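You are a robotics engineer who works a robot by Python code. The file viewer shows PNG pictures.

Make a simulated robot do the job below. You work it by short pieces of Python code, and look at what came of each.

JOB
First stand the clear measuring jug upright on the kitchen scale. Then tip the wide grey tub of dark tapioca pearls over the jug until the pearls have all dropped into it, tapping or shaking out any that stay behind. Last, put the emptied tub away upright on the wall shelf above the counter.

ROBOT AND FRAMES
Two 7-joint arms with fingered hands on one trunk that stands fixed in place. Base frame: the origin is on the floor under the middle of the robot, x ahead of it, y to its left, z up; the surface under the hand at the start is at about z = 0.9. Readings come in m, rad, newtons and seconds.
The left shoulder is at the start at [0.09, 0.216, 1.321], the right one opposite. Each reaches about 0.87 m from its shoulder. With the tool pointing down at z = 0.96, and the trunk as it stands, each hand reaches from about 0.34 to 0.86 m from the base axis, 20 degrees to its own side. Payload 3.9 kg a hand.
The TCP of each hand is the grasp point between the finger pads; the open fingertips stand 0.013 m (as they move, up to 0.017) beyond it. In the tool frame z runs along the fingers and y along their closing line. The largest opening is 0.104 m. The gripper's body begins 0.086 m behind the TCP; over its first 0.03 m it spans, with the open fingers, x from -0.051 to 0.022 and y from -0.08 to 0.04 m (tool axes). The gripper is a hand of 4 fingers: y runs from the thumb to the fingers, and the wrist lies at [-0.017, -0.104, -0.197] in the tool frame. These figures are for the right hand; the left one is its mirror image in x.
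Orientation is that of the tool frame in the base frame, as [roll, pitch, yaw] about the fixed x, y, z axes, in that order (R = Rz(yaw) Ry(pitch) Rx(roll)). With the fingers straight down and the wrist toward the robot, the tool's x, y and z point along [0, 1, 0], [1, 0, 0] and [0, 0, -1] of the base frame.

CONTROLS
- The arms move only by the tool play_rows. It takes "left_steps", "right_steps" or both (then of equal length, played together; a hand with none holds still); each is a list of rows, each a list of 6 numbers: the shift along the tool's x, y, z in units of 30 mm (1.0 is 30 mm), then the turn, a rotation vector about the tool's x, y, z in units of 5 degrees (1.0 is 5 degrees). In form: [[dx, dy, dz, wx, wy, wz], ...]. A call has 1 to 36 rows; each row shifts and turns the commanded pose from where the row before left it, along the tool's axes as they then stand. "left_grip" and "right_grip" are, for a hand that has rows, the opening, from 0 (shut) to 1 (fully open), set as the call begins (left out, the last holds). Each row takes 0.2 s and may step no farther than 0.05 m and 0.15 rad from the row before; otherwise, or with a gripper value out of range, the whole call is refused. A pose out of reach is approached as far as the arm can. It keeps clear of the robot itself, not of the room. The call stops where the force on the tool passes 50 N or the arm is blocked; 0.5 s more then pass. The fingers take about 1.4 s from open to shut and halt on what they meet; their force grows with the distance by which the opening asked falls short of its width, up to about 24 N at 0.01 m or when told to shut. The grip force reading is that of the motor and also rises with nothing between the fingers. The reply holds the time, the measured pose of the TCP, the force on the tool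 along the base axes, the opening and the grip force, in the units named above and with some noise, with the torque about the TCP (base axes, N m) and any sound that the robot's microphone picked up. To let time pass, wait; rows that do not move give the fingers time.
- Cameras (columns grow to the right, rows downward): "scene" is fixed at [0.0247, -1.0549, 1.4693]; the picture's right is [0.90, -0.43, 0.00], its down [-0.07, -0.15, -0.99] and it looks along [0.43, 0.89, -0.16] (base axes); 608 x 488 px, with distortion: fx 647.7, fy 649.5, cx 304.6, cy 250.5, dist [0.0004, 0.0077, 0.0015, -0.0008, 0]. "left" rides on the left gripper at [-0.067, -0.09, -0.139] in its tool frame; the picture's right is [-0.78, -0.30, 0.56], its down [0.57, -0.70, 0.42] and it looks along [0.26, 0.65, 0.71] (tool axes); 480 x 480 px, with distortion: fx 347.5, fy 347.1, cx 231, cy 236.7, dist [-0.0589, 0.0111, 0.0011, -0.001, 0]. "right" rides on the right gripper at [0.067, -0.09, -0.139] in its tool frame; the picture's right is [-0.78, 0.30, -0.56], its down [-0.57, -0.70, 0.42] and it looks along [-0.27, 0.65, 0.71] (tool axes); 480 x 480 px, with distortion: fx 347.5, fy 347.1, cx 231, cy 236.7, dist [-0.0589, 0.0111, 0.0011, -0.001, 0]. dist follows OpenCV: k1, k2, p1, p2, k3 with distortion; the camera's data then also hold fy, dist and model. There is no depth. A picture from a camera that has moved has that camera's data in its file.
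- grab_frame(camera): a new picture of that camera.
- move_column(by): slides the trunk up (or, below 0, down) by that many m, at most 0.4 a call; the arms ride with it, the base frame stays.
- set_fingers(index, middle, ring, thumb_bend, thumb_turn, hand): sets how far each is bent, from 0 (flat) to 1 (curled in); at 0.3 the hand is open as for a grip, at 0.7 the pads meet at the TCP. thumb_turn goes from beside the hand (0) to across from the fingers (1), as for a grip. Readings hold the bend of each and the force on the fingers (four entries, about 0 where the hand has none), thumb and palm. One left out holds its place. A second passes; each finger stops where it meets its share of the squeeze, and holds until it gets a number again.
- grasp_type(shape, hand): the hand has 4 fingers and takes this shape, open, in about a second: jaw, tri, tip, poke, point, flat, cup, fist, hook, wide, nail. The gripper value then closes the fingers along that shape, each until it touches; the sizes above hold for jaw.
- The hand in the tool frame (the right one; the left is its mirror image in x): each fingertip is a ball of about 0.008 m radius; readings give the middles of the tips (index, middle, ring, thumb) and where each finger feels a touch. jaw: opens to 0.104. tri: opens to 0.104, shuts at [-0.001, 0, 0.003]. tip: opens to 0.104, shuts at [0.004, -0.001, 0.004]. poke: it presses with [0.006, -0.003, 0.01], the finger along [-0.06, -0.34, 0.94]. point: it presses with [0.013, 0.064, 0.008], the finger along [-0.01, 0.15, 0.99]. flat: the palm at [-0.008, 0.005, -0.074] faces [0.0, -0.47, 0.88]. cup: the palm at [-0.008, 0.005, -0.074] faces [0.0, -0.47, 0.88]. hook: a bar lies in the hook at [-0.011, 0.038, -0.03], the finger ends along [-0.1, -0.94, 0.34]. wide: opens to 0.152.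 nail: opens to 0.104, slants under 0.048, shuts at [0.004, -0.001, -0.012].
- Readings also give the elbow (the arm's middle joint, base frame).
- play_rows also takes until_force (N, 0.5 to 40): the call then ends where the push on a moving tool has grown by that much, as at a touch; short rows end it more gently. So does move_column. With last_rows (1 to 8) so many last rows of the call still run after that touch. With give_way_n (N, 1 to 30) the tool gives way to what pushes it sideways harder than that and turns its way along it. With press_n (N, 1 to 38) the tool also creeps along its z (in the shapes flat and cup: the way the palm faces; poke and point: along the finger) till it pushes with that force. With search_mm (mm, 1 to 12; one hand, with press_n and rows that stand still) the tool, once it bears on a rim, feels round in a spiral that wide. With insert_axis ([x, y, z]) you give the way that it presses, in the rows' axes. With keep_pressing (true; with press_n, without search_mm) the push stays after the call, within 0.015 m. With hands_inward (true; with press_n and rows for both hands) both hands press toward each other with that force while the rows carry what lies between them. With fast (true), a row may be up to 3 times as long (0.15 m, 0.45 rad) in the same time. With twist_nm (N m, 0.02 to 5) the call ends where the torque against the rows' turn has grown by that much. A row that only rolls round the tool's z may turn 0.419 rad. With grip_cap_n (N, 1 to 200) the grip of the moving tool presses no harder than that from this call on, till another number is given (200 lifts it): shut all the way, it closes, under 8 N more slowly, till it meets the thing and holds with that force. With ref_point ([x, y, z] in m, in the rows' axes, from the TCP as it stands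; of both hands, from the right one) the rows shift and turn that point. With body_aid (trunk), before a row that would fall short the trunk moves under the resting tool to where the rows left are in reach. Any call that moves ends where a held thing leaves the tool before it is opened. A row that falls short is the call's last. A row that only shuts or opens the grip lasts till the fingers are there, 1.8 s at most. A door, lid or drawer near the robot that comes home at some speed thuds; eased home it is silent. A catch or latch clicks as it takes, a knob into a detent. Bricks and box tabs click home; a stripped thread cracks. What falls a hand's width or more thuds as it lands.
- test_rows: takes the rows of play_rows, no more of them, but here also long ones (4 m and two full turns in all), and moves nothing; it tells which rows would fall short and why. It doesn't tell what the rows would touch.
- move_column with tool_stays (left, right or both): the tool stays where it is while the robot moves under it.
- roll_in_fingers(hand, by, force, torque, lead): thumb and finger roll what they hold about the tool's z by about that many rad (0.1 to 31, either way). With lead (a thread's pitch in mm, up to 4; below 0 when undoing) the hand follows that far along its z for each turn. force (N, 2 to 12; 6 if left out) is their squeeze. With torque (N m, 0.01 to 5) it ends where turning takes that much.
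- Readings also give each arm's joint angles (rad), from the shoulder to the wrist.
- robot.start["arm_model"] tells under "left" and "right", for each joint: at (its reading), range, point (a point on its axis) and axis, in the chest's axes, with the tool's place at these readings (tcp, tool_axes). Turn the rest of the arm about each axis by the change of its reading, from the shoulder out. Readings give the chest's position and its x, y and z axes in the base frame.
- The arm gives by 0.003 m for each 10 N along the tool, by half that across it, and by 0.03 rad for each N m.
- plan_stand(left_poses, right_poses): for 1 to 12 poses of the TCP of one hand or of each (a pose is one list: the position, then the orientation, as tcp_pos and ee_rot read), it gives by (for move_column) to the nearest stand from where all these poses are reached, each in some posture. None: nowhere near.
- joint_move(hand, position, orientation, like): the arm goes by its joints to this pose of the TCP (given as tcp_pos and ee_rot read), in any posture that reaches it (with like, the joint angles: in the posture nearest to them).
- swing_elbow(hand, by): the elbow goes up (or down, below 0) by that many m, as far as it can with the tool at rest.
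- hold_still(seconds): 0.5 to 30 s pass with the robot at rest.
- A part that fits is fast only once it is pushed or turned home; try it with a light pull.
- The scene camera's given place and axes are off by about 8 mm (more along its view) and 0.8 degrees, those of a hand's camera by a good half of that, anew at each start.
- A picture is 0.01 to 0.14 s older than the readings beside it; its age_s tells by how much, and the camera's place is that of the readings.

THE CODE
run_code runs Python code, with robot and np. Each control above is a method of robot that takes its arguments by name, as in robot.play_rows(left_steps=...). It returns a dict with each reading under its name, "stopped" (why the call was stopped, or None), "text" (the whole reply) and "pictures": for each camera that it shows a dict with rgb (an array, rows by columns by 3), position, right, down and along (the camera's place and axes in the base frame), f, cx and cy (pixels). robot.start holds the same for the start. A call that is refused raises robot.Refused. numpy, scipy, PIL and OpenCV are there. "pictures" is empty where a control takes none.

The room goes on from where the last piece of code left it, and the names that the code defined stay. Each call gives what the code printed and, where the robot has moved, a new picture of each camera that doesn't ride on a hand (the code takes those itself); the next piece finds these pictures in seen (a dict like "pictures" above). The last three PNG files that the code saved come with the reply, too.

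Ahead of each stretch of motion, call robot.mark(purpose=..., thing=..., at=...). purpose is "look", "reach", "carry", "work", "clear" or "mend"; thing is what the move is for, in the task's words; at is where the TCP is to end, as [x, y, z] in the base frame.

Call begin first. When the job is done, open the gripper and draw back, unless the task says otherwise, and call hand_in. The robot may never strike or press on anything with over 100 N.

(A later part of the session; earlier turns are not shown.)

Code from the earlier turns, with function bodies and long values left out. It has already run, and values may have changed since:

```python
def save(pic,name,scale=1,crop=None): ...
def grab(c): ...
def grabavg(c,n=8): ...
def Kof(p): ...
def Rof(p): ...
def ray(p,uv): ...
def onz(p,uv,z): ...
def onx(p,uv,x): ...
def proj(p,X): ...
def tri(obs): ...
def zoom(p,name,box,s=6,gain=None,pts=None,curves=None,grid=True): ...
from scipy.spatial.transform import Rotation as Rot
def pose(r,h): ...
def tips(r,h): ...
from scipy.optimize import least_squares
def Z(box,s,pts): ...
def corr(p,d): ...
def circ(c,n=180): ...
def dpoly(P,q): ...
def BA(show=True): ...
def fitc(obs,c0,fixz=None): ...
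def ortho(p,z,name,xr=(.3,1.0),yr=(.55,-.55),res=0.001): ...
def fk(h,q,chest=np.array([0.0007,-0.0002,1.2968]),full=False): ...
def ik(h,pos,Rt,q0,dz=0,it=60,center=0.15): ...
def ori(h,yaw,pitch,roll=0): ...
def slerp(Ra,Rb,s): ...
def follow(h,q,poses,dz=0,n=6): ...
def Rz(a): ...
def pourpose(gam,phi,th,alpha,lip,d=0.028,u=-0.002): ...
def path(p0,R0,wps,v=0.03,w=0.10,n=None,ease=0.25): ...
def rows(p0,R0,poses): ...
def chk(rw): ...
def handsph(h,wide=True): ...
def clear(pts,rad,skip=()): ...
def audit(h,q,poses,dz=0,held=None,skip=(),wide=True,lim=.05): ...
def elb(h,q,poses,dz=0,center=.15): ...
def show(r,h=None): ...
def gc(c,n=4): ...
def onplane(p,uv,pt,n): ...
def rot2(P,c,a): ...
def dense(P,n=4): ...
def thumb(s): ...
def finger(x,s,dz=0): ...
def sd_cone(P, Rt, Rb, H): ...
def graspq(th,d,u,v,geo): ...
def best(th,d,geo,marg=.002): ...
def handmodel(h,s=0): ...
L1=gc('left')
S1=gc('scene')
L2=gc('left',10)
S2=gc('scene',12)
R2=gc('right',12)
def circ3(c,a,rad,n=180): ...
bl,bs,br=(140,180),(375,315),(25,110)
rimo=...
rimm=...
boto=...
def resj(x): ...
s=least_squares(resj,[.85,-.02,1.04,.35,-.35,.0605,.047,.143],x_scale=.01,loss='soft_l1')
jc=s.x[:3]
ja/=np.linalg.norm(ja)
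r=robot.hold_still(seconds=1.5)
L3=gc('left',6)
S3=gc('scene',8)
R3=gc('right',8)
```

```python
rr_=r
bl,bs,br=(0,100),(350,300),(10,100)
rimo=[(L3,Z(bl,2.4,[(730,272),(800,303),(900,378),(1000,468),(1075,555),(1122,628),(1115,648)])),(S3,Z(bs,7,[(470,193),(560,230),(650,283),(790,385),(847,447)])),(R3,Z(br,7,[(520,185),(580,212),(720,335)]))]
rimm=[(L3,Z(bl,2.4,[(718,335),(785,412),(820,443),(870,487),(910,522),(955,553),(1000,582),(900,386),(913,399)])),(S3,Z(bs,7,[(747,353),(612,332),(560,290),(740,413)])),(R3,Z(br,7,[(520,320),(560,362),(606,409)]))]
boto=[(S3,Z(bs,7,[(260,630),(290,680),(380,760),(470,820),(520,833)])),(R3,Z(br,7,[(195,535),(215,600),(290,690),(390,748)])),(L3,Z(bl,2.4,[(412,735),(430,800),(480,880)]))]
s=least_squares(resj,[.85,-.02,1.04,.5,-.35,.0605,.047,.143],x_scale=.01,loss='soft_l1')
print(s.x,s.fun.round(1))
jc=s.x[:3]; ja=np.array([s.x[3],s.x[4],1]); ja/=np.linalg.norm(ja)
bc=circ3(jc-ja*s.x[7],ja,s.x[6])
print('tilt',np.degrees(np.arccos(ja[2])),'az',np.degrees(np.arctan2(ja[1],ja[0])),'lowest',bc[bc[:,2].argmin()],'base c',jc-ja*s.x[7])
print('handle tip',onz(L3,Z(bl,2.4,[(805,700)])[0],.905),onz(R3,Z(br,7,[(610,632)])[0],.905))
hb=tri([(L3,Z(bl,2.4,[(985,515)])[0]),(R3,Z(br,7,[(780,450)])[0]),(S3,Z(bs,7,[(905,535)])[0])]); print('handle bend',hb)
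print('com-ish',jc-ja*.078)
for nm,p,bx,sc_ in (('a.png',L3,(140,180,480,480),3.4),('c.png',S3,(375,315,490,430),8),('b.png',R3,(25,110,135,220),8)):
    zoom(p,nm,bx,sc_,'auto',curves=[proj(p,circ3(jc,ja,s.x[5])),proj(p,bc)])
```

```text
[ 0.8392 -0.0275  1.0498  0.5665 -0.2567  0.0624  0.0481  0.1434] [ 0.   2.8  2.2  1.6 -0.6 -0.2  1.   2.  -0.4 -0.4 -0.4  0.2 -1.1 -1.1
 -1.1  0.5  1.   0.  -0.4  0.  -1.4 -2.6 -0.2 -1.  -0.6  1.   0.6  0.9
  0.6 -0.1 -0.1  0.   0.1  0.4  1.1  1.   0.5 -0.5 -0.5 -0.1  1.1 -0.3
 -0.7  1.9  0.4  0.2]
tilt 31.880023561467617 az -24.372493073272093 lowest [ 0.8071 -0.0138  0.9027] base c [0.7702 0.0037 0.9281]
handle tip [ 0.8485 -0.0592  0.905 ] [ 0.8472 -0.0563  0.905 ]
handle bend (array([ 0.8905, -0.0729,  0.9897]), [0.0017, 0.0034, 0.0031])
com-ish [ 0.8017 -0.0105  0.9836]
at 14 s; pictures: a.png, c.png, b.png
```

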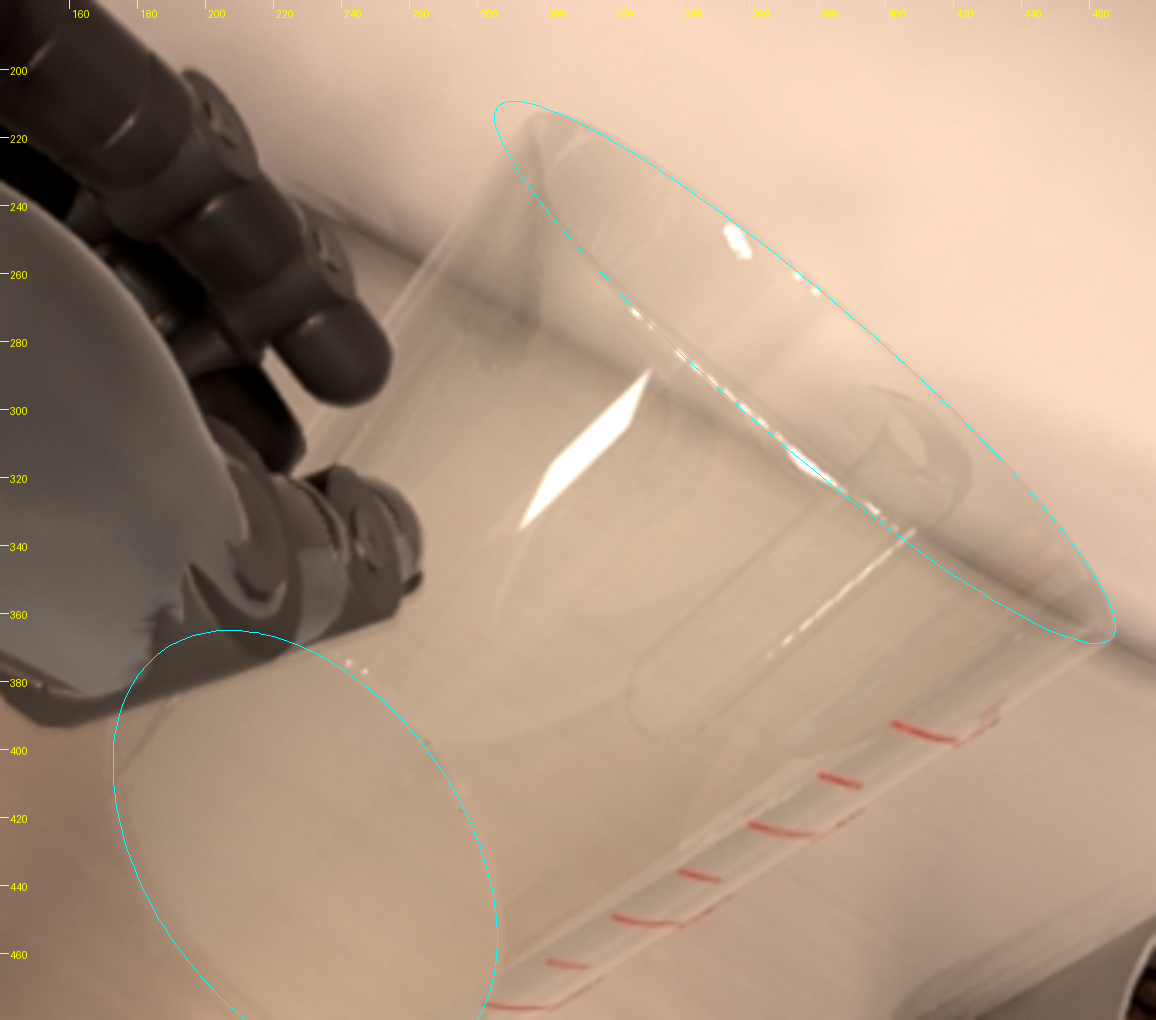

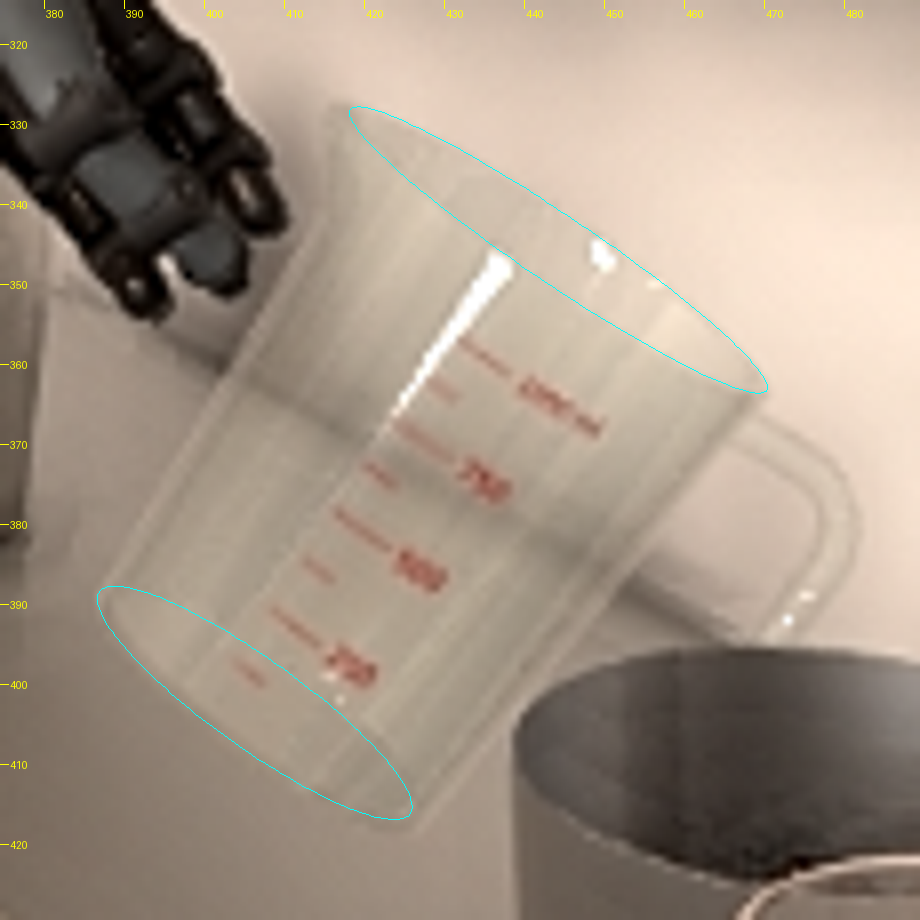

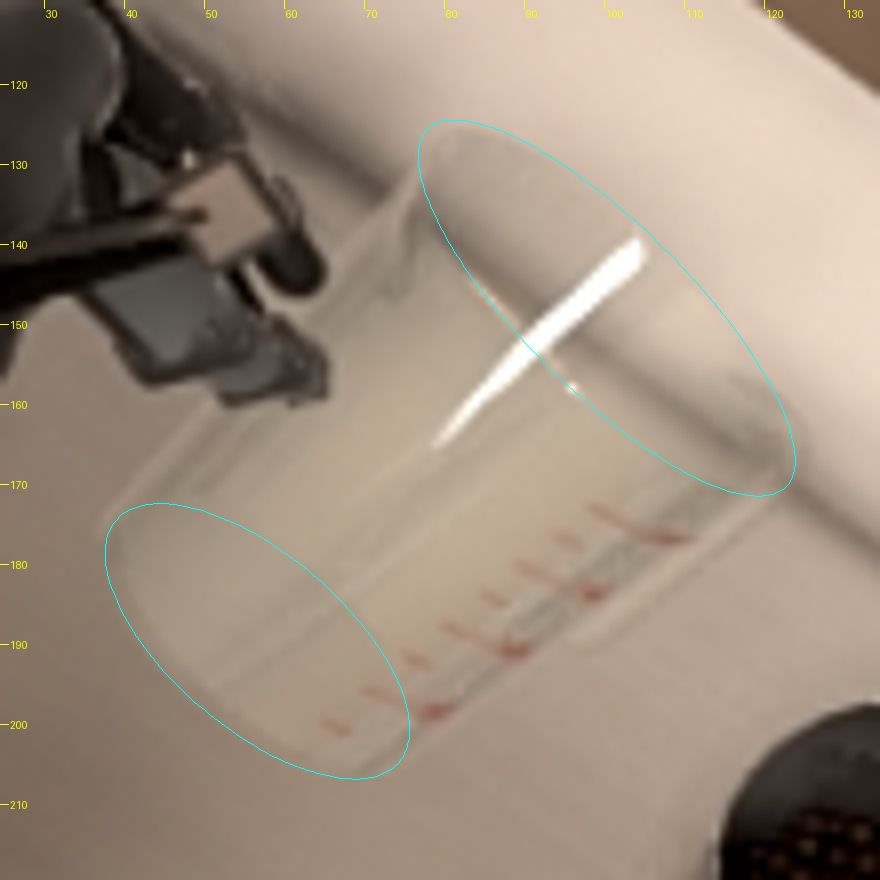

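```python
r=rr_; pL,RL=pose(r,'left'); qL=np.array(r['left_joint angles'])
for nm,a,b,c in [('IP',(328,288),(340,388),(565,590)),('PP',(285,255),(312,378),(520,605)),('MCP',(245,208),(268,358),(425,600)),('MC',(195,135),(215,325),(310,480))]:
    X,e=tri([(S3,Z((350,300),7,[a])[0]),(R3,Z((10,100),7,[b])[0]),(L3,Z((0,100),2.4,[c])[0])]); print(nm,RL.T@(X-pL),e)
for nm,a,b,c in [('iDIP',(388,238),(342,262),(535,385)),('iPIP',(335,172),(290,195),(455,295)),('iMCP',(225,65),(170,90),(275,150))]:
    X,e=tri([(S3,Z((350,300),7,[a])[0]),(R3,Z((10,100),7,[b])[0]),(L3,Z((0,100),2.4,[c])[0])]); print(nm,RL.T@(X-pL),e)
spt=tri([(S3,Z((350,300),7,[(468,195)])[0]),(R3,Z((10,100),7,[(470,225)])[0]),(L3,Z((0,100),2.4,[(715,275)])[0])]); print('spout?',spt)
p,Rm,P,Ax=fk('left',qL,np.array(r['chest position']),True); print(p,pL,P)
zoom(S3,'c.png',(200,200,500,440),4,0.7,pts=proj(S3,np.vstack([P,P[5]+.0615*Ax[5]])))
```

```text
IP [-0.0015 -0.0285 -0.0147] [0.0002, 0.0011, 0.001]
PP [-0.0015 -0.0343 -0.0307] [0.0008, 0.0014, 0.0011]
MCP [-0.0009 -0.0366 -0.0495] [0.0015, 0.0006, 0.0018]
MC [-0.0043 -0.0343 -0.0739] [0.0011, 0.0051, 0.0043]
iDIP [-0.0097  0.0154 -0.0091] [0.0023, 0.0012, 0.0017]
iPIP [-0.0111  0.0234 -0.0336] [0.0008, 0.0018, 0.0022]
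iMCP [-0.0099  0.0276 -0.079 ] [0.0017, 0.0007, 0.0016]
spout? (array([0.8076, 0.0212, 1.0837]), [0.0052, 0.0014, 0.0062])
[0.7778 0.0317 1.0492] [0.7772 0.0316 1.0485] [[0.0699 0.1536 1.2988]
 [0.0899 0.2184 1.3143]
 [0.1707 0.2489 1.3053]
 [0.369  0.2926 1.2806]
 [0.466  0.2375 1.2621]
 [0.596  0.055  1.1766]
 [0.6411 0.0589 1.1455]]
at 14 s; pictures: c.png
```

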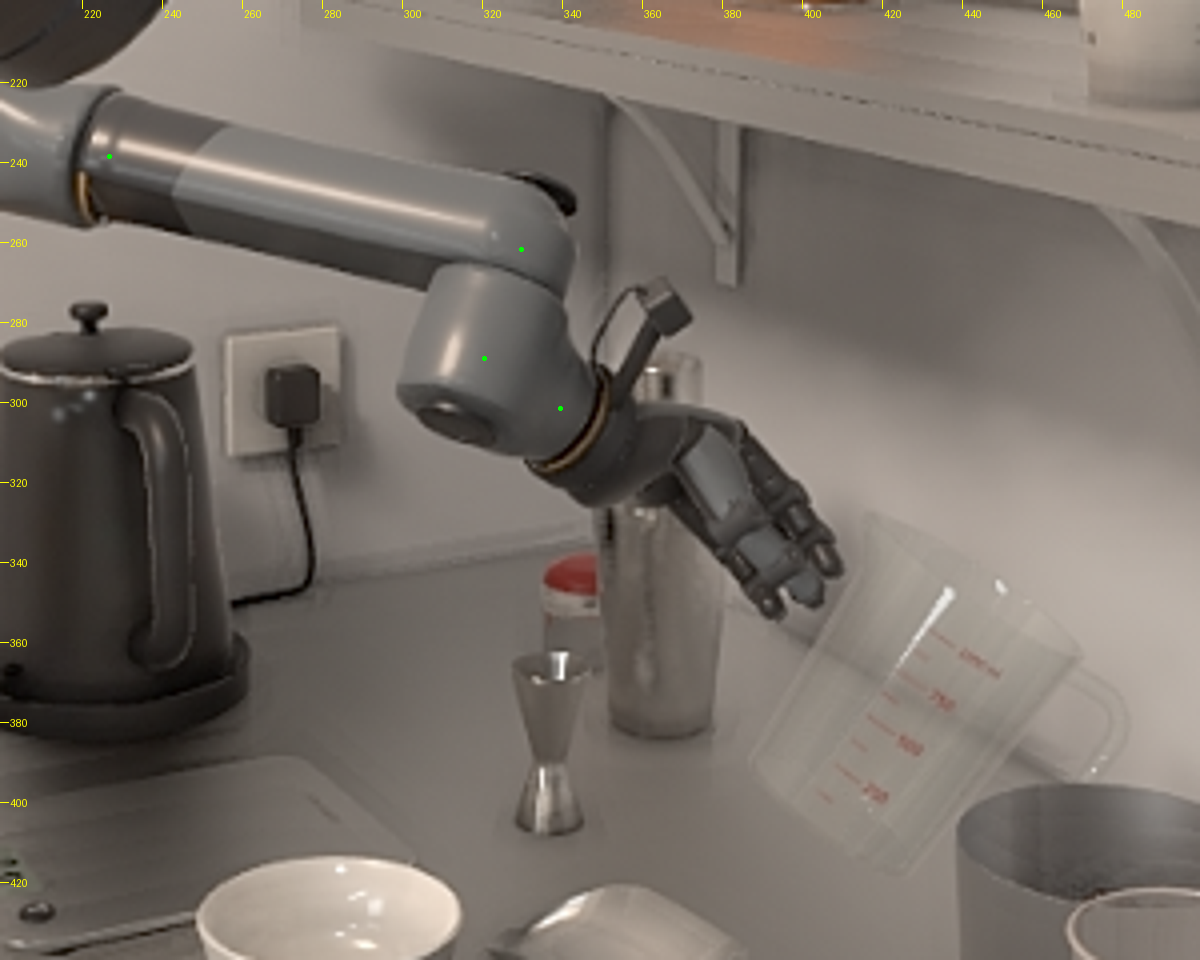

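```python
# hand model by opening (right hand; mirrored for left)
TK={ -.083:[[.008,-.022,-.098,.017],[.007,-.037,-.075,.016],[.005,-.051,-.055,.015],[.003,-.06,-.043,.0115],[.002,-.069,-.031,.011],[0,-.083,-.014,.0085]],
     -.06:[[.008,-.022,-.098,.017],[.006,-.037,-.075,.016],[.004,-.048,-.053,.015],[.003,-.053,-.036,.0115],[.002,-.057,-.02,.011],[0,-.06,.001,.0085]],
     -.019:[[.008,-.022,-.098,.017],[.005,-.032,-.074,.016],[.002,-.0366,-.0495,.015],[.0015,-.034,-.031,.0115],[.0015,-.029,-.0147,.011],[0,-.019,.003,.0085]],
     -.009:[[.008,-.022,-.098,.017],[.005,-.030,-.074,.016],[.002,-.033,-.049,.015],[.0015,-.029,-.030,.0115],[.0015,-.022,-.013,.011],[0,-.009,.003,.0085]]}
def lerpK(K,y):
    ks=sorted(K); A=np.array([K[k] for k in ks]); return np.array([[np.interp(y,ks,A[:,i,j]) for j in range(4)] for i in range(A.shape[1])])
def FKk(x0,x1,dz):
    return {.008:[[x0,.028,-.088,.011],[x1,.027,-.038,.011],[x1,.018,-.012,.01],[x1,.008,.004+dz,.0085]],
            .06:[[x0,.028,-.088,.011],[x0,.056,-.048,.011],[x0,.063,-.019,.01],[x0,.06,.0035+dz,.0085]],
            .084:[[x0,.028,-.088,.011],[x0,.066,-.056,.011],[x0,.08,-.033,.01],[x0,.084,-.013+dz,.0085]]}
FS=[FKk(.012,.008,-.001),FKk(-.011,-.011,0),FKk(-.035,-.031,-.003)]
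def hand(h,w,parts=False):
    y=w/2+.008
    G=[dense(lerpK(TK,-y),5)]+[dense(lerpK(K,y),6) for K in FS]+[np.array([[x,.0,-.098,.025] for x in (-.03,-.01,.005)])]
    if h=='left':
        for g in G: g[:,0]*=-1
    return G if parts else np.vstack(G)
def sd_shell(P,c,a,Rt,Rb,H,t=.002):
    d=P-c; h=d@a; rad=np.linalg.norm(d-np.outer(h,a),axis=1)
    A=np.array([Rt-t/2,0]);B=np.array([Rb-t/2,-H]); Q=np.c_[rad,h]; u=np.clip((Q-A)@(B-A)/((B-A)@(B-A)),0,1)
    return np.linalg.norm(Q-(A+np.outer(u,B-A)),axis=1)-t/2
def gap(h,w,p,Rm,c,a,geo,parts=False):
    G=hand(h,w,True); o=[float((sd_shell(p+g[:,:3]@Rm.T,c,a,*geo)-g[:,3]).min()) for g in G]
    return np.round(o,4) if parts else round(min(o),4)
JG=(.0615,.048,.1434)
print([gap('left',w,pL,RL,jc,ja,JG) for w in (0.005,.02,.04,.06,.08,.104)])
ntop=np.array([0,0,1.])-ja*ja[2]; ntop/=np.linalg.norm(ntop); T=jc+.061*ntop; lean=np.r_[ja[:2]/np.linalg.norm(ja[:2]),0]
spo=jc+.072*np.array([-.66,.547,.515]); print('T',T,'spout',spo)
Rh=ori('left',-38,46)
tipH=T+.026*lean+[0,0,-.005]+.004*np.array([lean[1],-lean[0],0])
pH=tipH-Rh@np.array([0,-.06,.001]); print('hook TCP',pH)
ps=path(pL,RL,[(pH+[0,0,.034]-.06*lean,Rh),(pH+[0,0,.026]-.008*lean,Rh),(pH,Rh)],v=.014,w=.08)
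Fh=hand('left',.104)
print([(gap('left',.104,p,Rm,jc,ja,JG),round(float((np.linalg.norm(p+Fh[:,:3]@Rm.T-spo,axis=1)-Fh[:,3]).min()),3)) for p,Rm in ps])
def audit(h,q,poses,dz=0,held=None,skip=(),w=.104,lim=.05):
    worst={}; hs=np.vstack([hand(h,w),handsph(h)[-5:]*[1,1,1,1]]); hs[-1,3]=.022; mm=9; ee=0; sg=1 if h=='left' else -1
    for i,(p,Rm) in enumerate(poses):
        q,e,m,P=ik(h,p,Rm,q,dz,it=22,center=.03); mm=min(mm,m); ee=max(ee,e)
        Ax=fk(h,q,full=True)[3]
        pts=p+hs[:,:3]@Rm.T; rad=hs[:,3]; W=P[5]+sg*.0615*Ax[5]
        fa=np.array([W+(P[3]-W)*t for t in np.linspace(0,1,6)]+[P[5]-sg*.02*Ax[5]])
        groups={'hand':(pts,rad),'arm':(fa,np.r_[.05,.04,.04,.045,.055,.07,.048])}
        if held is not None: groups['held']=(p+held@Rm.T,np.zeros(len(held)))
        for g,(a,b) in groups.items():
            for k,v in clear(a,b,skip).items():
                if v<worst.get((g,k),(9,))[0]: worst[(g,k)]=(round(float(v),3),i)
    print('ik err %.3f margin %.2f'%(ee,mm),{k:v for k,v in worst.items() if v[0]<lim}); return q
audit('left',qL,ps,skip=('jug','jugh'))
rw=rows(pL,RL,ps); print(chk(rw)); print(robot.test_rows(left_steps=rw)['text'])
```

```text
[0.0038, 0.005, 0.0073, 0.0109, 0.0156, 0.0224]
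T [ 0.792  -0.0061  1.0821] spout [0.7917 0.0119 1.0869]
hook TCP [0.8505 0.0272 1.0778]
[(0.0234, 0.055), (0.0265, 0.052), (0.0309, 0.048), (0.0355, 0.041), (0.038, 0.038), (0.0381, 0.036), (0.0361, 0.033), (0.0291, 0.027), (0.0196, 0.021), (0.0161, 0.023), (0.018, 0.026), (0.016, 0.023), (0.0112, 0.018), (0.0073, 0.014), (0.0059, 0.012)]
ik err 0.000 margin 0.36 {('hand', 'shaker'): (0.034, 6), ('hand', 'shelf'): (0.017, 6), ('hand', 'wall'): (0.047, 14), ('arm', 'shelf'): (-0.03, 10)}
(15, np.float64(0.0164), np.float64(0.017))
every row is in reach
left fingertips at the last pose, as now bent (base frame): [[0.863, 0.029, 1.081], [0.851, 0.035, 1.068], [0.838, 0.045, 1.057], [0.842, 0.013, 1.076]]
at 14 s; pictures: scene
```

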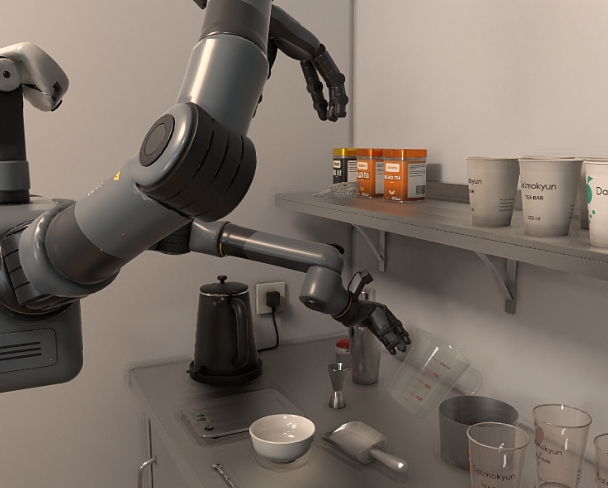

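```python
for yaw,pit in ((-38,36),(-38,30),(-30,32),(-30,27),(-22,32)):
    Rh=ori('left',yaw,pit)
    tipH=T+.024*lean+[0,0,.0]+.004*np.array([lean[1],-lean[0],0])
    pH=tipH-Rh@np.array([0,-.06,.001])
    ps=path(pL,RL,[(pH+[0,0,.022]-.06*lean,Rh),(pH+[0,0,.018]-.015*lean,Rh),(pH,Rh)],v=.014,w=.08)
    print(yaw,pit,pH,[(gap('left',.104,p,Rm,jc,ja,JG),round(float((np.linalg.norm(p+Fh[:,:3]@Rm.T-spo,axis=1)-Fh[:,3]).min()),3)) for p,Rm in ps][-8:])
    audit('left',qL,ps,skip=('jug','jugh'))
    print(robot.test_rows(left_steps=rows(pL,RL,ps))['text'].split('\n')[0])
```

```text
-38 36 [0.8485 0.0281 1.0827] [(0.0343, 0.032), (0.0277, 0.025), (0.0166, 0.018), (0.0102, 0.017), (0.011, 0.018), (0.0087, 0.014), (0.0058, 0.011), (0.0048, 0.009)]
ik err 0.000 margin 0.34 {('hand', 'shaker'): (0.033, 5), ('hand', 'shelf'): (0.035, 6), ('arm', 'shelf'): (0.002, 9)}
every row is in reach
-38 30 [0.8485 0.0281 1.0826] [(0.0343, 0.031), (0.0277, 0.025), (0.0166, 0.018), (0.0102, 0.017), (0.011, 0.016), (0.0074, 0.012), (0.004, 0.008), (0.0026, 0.006)]
ik err 0.000 margin 0.20 {('hand', 'shaker'): (0.033, 5), ('hand', 'shelf'): (0.044, 7), ('arm', 'shelf'): (0.02, 9)}
every row is in reach
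-30 32 [0.8415 0.0327 1.0826] [(0.0339, 0.031), (0.0284, 0.026), (0.0172, 0.018), (0.0102, 0.017), (0.011, 0.018), (0.0076, 0.014), (0.0042, 0.01), (0.0029, 0.009)]
ik err 0.000 margin 0.26 {('hand', 'shaker'): (0.036, 6), ('hand', 'shelf'): (0.041, 7), ('arm', 'shelf'): (0.019, 9)}
every row is in reach
-30 27 [0.8415 0.0327 1.0825] [(0.0342, 0.031), (0.0297, 0.027), (0.0183, 0.019), (0.0103, 0.017), (0.0108, 0.017), (0.0066, 0.012), (0.0026, 0.008), (0.0011, 0.006)]
ik err 0.000 margin 0.16 {('hand', 'shaker'): (0.036, 6), ('arm', 'shelf'): (0.036, 9)}
every row is in reach
-22 32 [0.8339 0.0363 1.0826] [(0.0333, 0.03), (0.0283, 0.026), (0.0166, 0.018), (0.01, 0.018), (0.0108, 0.018), (0.0071, 0.015), (0.0039, 0.012), (0.0027, 0.011)]
ik err 0.000 margin 0.30 {('hand', 'shaker'): (0.038, 6), ('hand', 'shelf'): (0.042, 8), ('arm', 'shelf'): (0.022, 10)}
every row is in reach
at 14 s; pictures: scene
```

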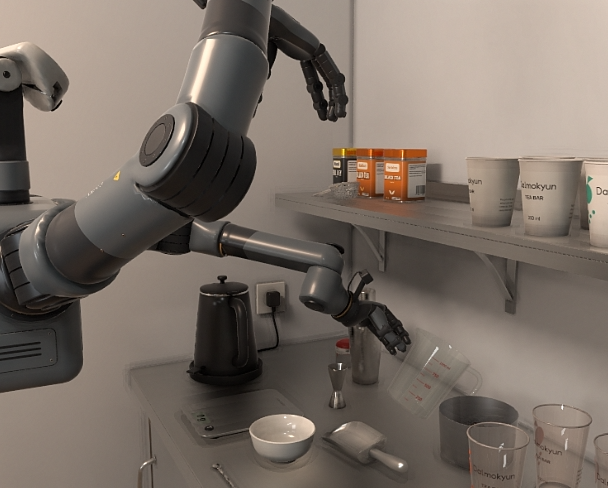

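```python
Rh=ori('left',-24,29)
tipH=T+.024*lean+[0,0,.006]+.003*np.array([lean[1],-lean[0],0])
pH=tipH-Rh@np.array([0,-.06,.001])
robot.mark(purpose='mend',thing='clear measuring jug',at=[float(v) for v in pH])
r=robot.grasp_type(shape='jaw',hand='left'); print(r['left_fingertips'],r['left_finger forces'])
S4=gc('scene',6); dif=np.abs(S4['rgb']-S3['rgb'])[340:420,425:485].mean(); print('jug picture change',dif)
pL,RL=pose(r,'left')
ps=path(pL,RL,[(pH+[0,0,.016]-.06*lean,Rh),(pH+[0,0,.011]-.018*lean,Rh),(pH,Rh)],v=.015,w=.09)
print([gap('left',.104,p,Rm,jc,ja,JG) for p,Rm in ps]); audit('left',qL,ps,skip=('jug','jugh'))
if dif<0.8:
    r=robot.play_rows(left_steps=rows(pL,RL,ps)); show(r,'left'); print(pH)
L4=gc('left',6);S4=gc('scene',8);R4=gc('right',8)
for nm,p,bx,sc_ in (('a.png',L4,(0,100,480,480),2.4),('c.png',S4,(300,210,500,440),4.6),('b.png',R4,(10,70,150,220),6.5)):
    zoom(p,nm,bx,sc_,'auto',curves=[proj(p,circ3(jc,ja,.0615))] if nm!='a.png' else None,pts=proj(p,np.vstack([tips(r,'left'),T])))
```

```text
[[-0.0111, 0.0517, 0.0051], [0.0112, 0.058, 0.004], [0.0346, 0.056, 0.0022], [0.0001, -0.058, 0.0019]] [0.1, 0.0, 0.0, 0.0, 0.0, 0.0]
jug picture change 0.7849045138888889
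[0.0231, 0.0252, 0.0286, 0.0318, 0.0335, 0.0335, 0.0278, 0.0146, 0.0086, 0.0088, 0.0075, 0.007]
ik err 0.000 margin 0.23 {('hand', 'shaker'): (0.036, 5), ('hand', 'shelf'): (0.048, 7), ('arm', 'shelf'): (0.032, 9)}
time: 18.7
left_tcp_pos: [0.8372, 0.0363, 1.0888]
left_ee_rot: [-3.14, 1.068, 2.722]
left_ft_force: [0.3, 0.3, -0.8]
left_torque: [-0.02, 0.03, 0.01]
left_width: 0.0953
left_gripper_force: 0.0
left_shape: jaw
left_bend: [0.32, 0.3, 0.3, 0.36, 0.98]
left_finger forces: [0.0, 0.0, 0.0, 0.0, 0.1, 0.0]
left_fingertips: [[-0.0122, 0.055, 0.0042], [0.0109, 0.059, 0.0046], [0.0355, 0.0594, 0.0014], [-0.0005, -0.0602, 0.0006]]
left_joint angles: [1.557, 0.368, -1.648, 0.805, -2.567, 0.937, -0.274]
left_elbow: [0.3795, 0.2114, 1.3072]
left joints allow a turn about the tool's z of: [0.873, -1.047]
trunk travel left (down, up): [-0.751, 0.189]
chest position: [0.0003, -0.0005, 1.2953]
chest axes: [[1.0, 0.0, -0.0001], [0.0, 1.0, 0.0], [0.0001, 0.0, 1.0]]
[0.8363 0.0364 1.0885]
at 21 s; pictures: scene, a.png, c.png, b.png
```

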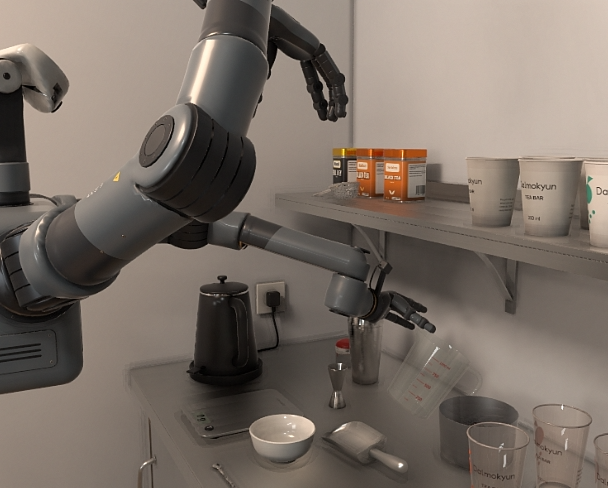

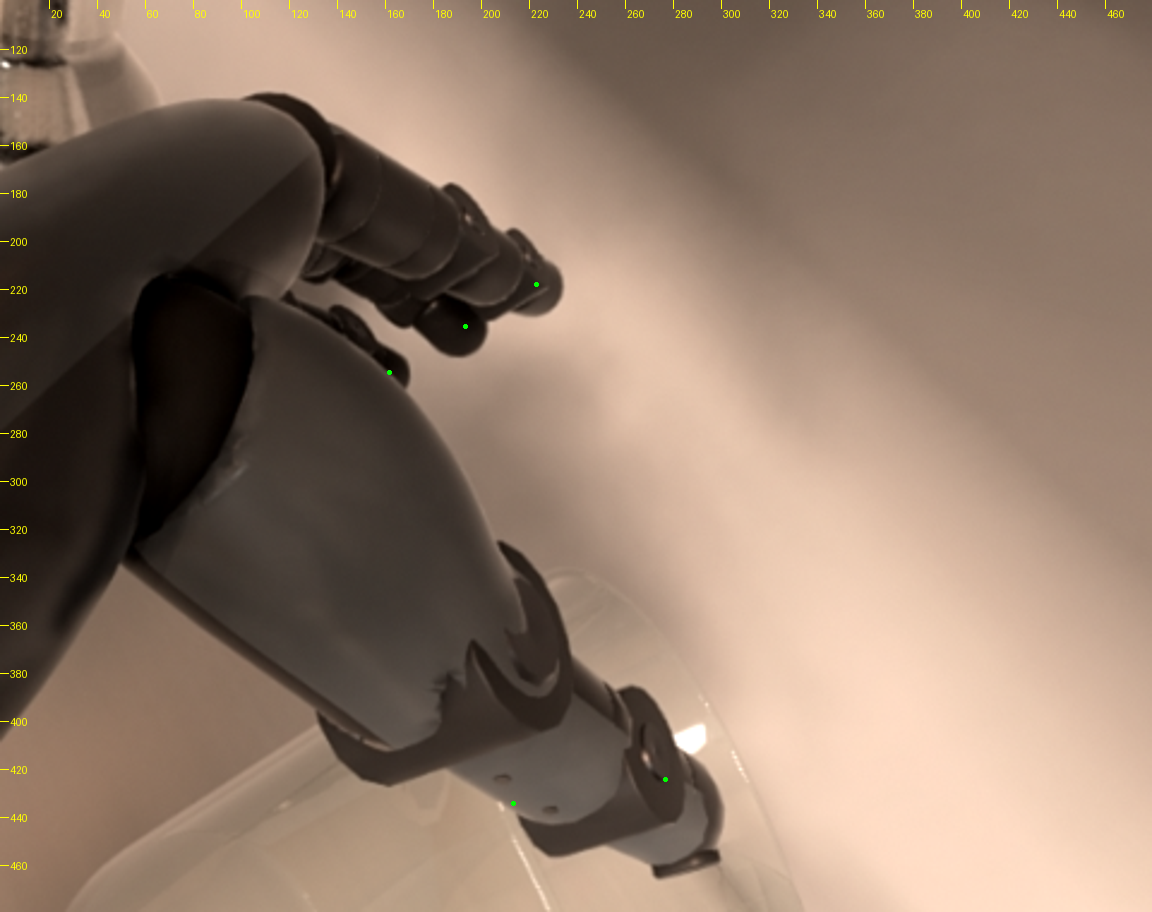

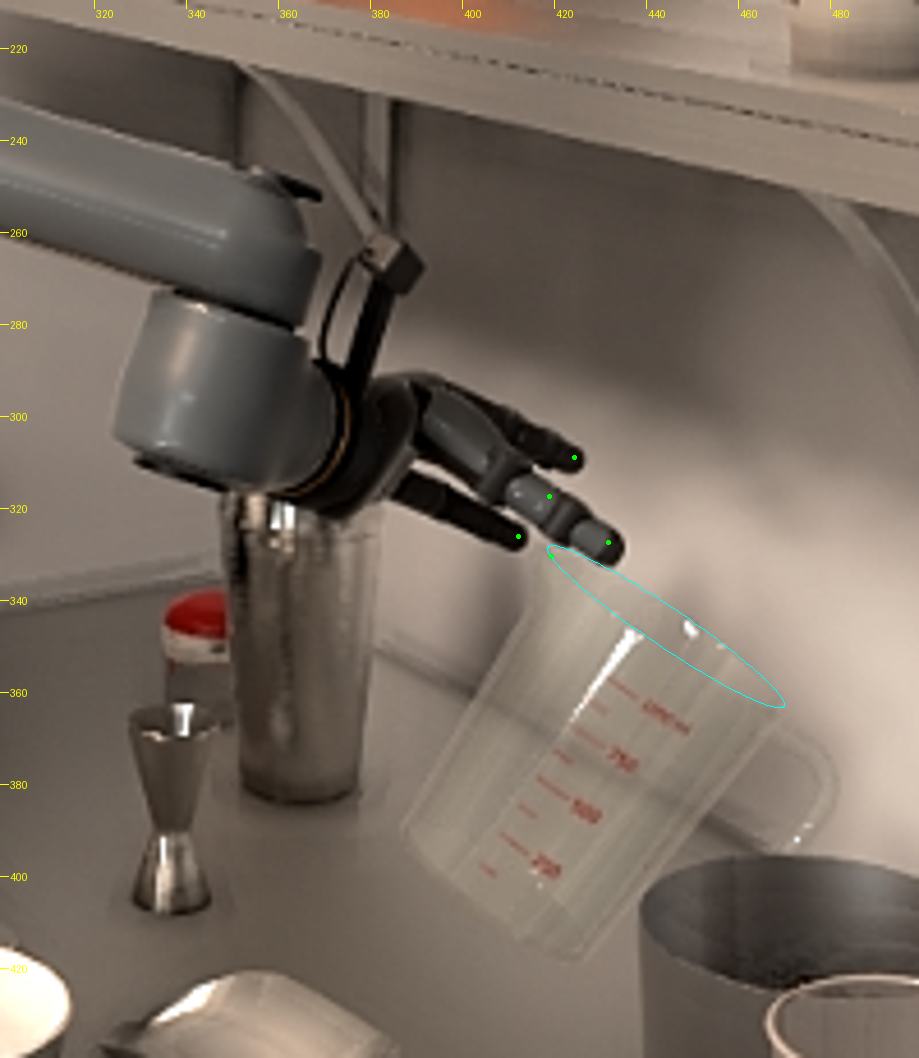

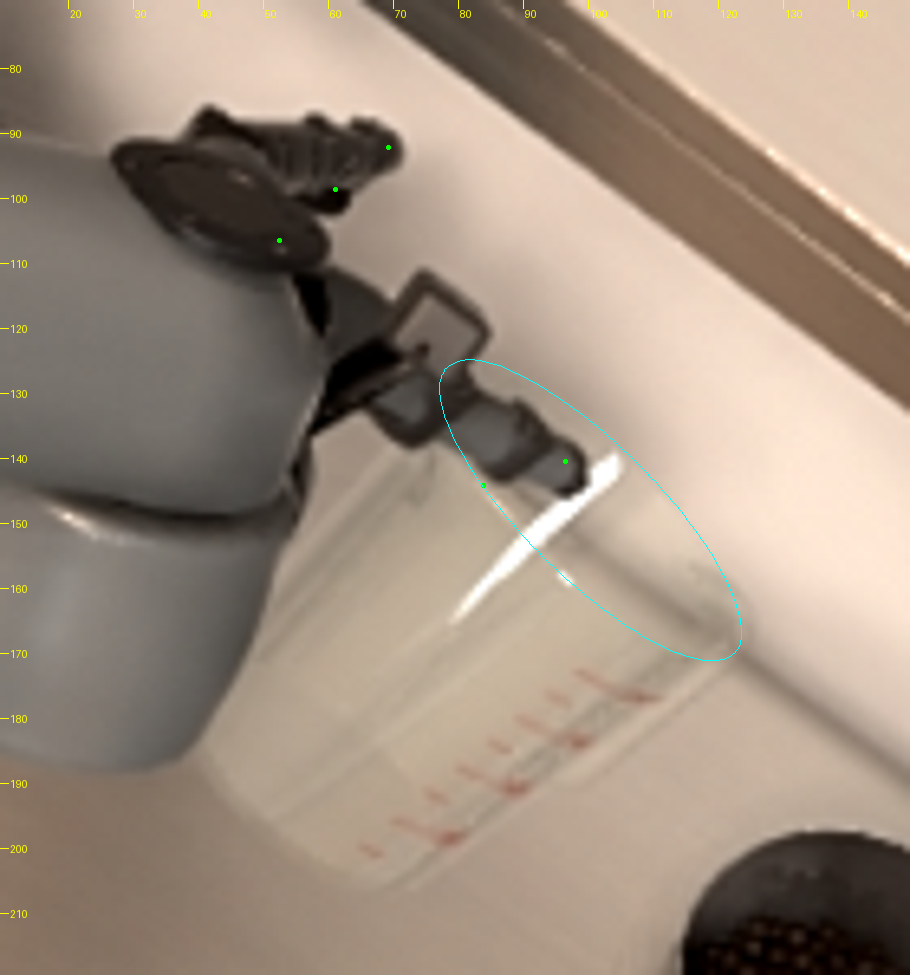

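```python
pL,RL=pose(r,'left'); qL=np.array(r['left_joint angles'])
piv=bc[bc[:,2].argmin()]; axr=np.cross([0,0,1.],lean)
def jugat(t):
    Q=Rot.from_rotvec(axr*np.radians(t-31.9)).as_matrix(); return piv+Q@(jc-piv),Q@ja
pE=pL-.045*lean+[0,0,-.016]
ps=path(pL,RL,[(pL-.008*lean+[0,0,-.010],RL),(pE,RL)],v=.0055)
for p,Rm in ps:
    t=31.9
    while t>0 and gap('left',.104,p,Rm,*jugat(t),JG)<0: t-=.5
    print((p-pL).round(3),t,min(gap('left',.104,p,Rm,*jugat(u),JG) for u in np.arange(t-3,-9,-3)))
audit('left',qL,ps,skip=('jug','jugh'))
robot.mark(purpose='mend',thing='clear measuring jug',at=[float(v) for v in pE])
r=robot.play_rows(left_steps=rows(pL,RL,ps)+[[0]*6]*4); show(r,'left')
L4=gc('left',6);S4=gc('scene',8);R4=gc('right',8)
for nm,p,bx,sc_ in (('a.png',L4,(0,100,480,480),2.4),('c.png',S4,(300,260,500,440),5),('b.png',R4,(0,90,150,230),6.5)):
    zoom(p,nm,bx,sc_,'auto')
```

```text
[-0.     0.    -0.001] 31.9 0.0122
[-0.002  0.001 -0.003] 31.9 0.0096
[-0.004  0.002 -0.007] 31.4 0.0063
[-0.007  0.003 -0.01 ] 28.9 0.0068
[-0.011  0.005 -0.011] 27.4 0.0068
[-0.014  0.007 -0.013] 25.9 0.0068
[-0.019  0.008 -0.014] 24.4 0.0068
[-0.023  0.01  -0.015] 22.9 0.007
[-0.028  0.013 -0.015] 21.4 0.0072
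[-0.033  0.015 -0.016] 19.9 0.0075
[-0.037  0.017 -0.016] 31.9 -0.01
[-0.04   0.018 -0.016] 31.9 -0.0093
[-0.041  0.019 -0.016] 31.9 -0.0103
ik err 0.000 margin 0.34 {('hand', 'shaker'): (0.039, 12), ('arm', 'shelf'): (0.034, 0)}
time: 24.2
left_tcp_pos: [0.7951, 0.0541, 1.0717]
left_ee_rot: [3.139, 1.068, 2.719]
left_ft_force: [0.2, 0.1, 0.5]
left_mean force: [-0.23, -0.06, 0.04]
left_torque: [0.0, 0.0, 0.01]
left_width: 0.0959
left_gripper_force: 0.0
left_shape: jaw
left_bend: [0.32, 0.3, 0.3, 0.36, 0.98]
left_finger forces: [0.0, 0.1, 0.0, 0.1, 0.1, 0.0]
left_fingertips: [[-0.0121, 0.0564, 0.0046], [0.0109, 0.059, 0.0046], [0.0355, 0.0594, 0.0014], [-0.0005, -0.0602, 0.0006]]
left_joint angles: [1.587, 0.508, -1.744, 1.108, -2.601, 1.038, -0.101]
left_elbow: [0.3792, 0.2452, 1.3264]
left joints allow a turn about the tool's z of: [0.873, -4.887]
trunk travel left (down, up): [-0.751, 0.189]
chest position: [-0.0, 0.0008, 1.2964]
chest axes: [[1.0, 0.0, -0.0002], [0.0, 1.0, 0.0001], [0.0002, -0.0001, 1.0]]
at 26 s; pictures: scene, a.png, c.png, b.png
```

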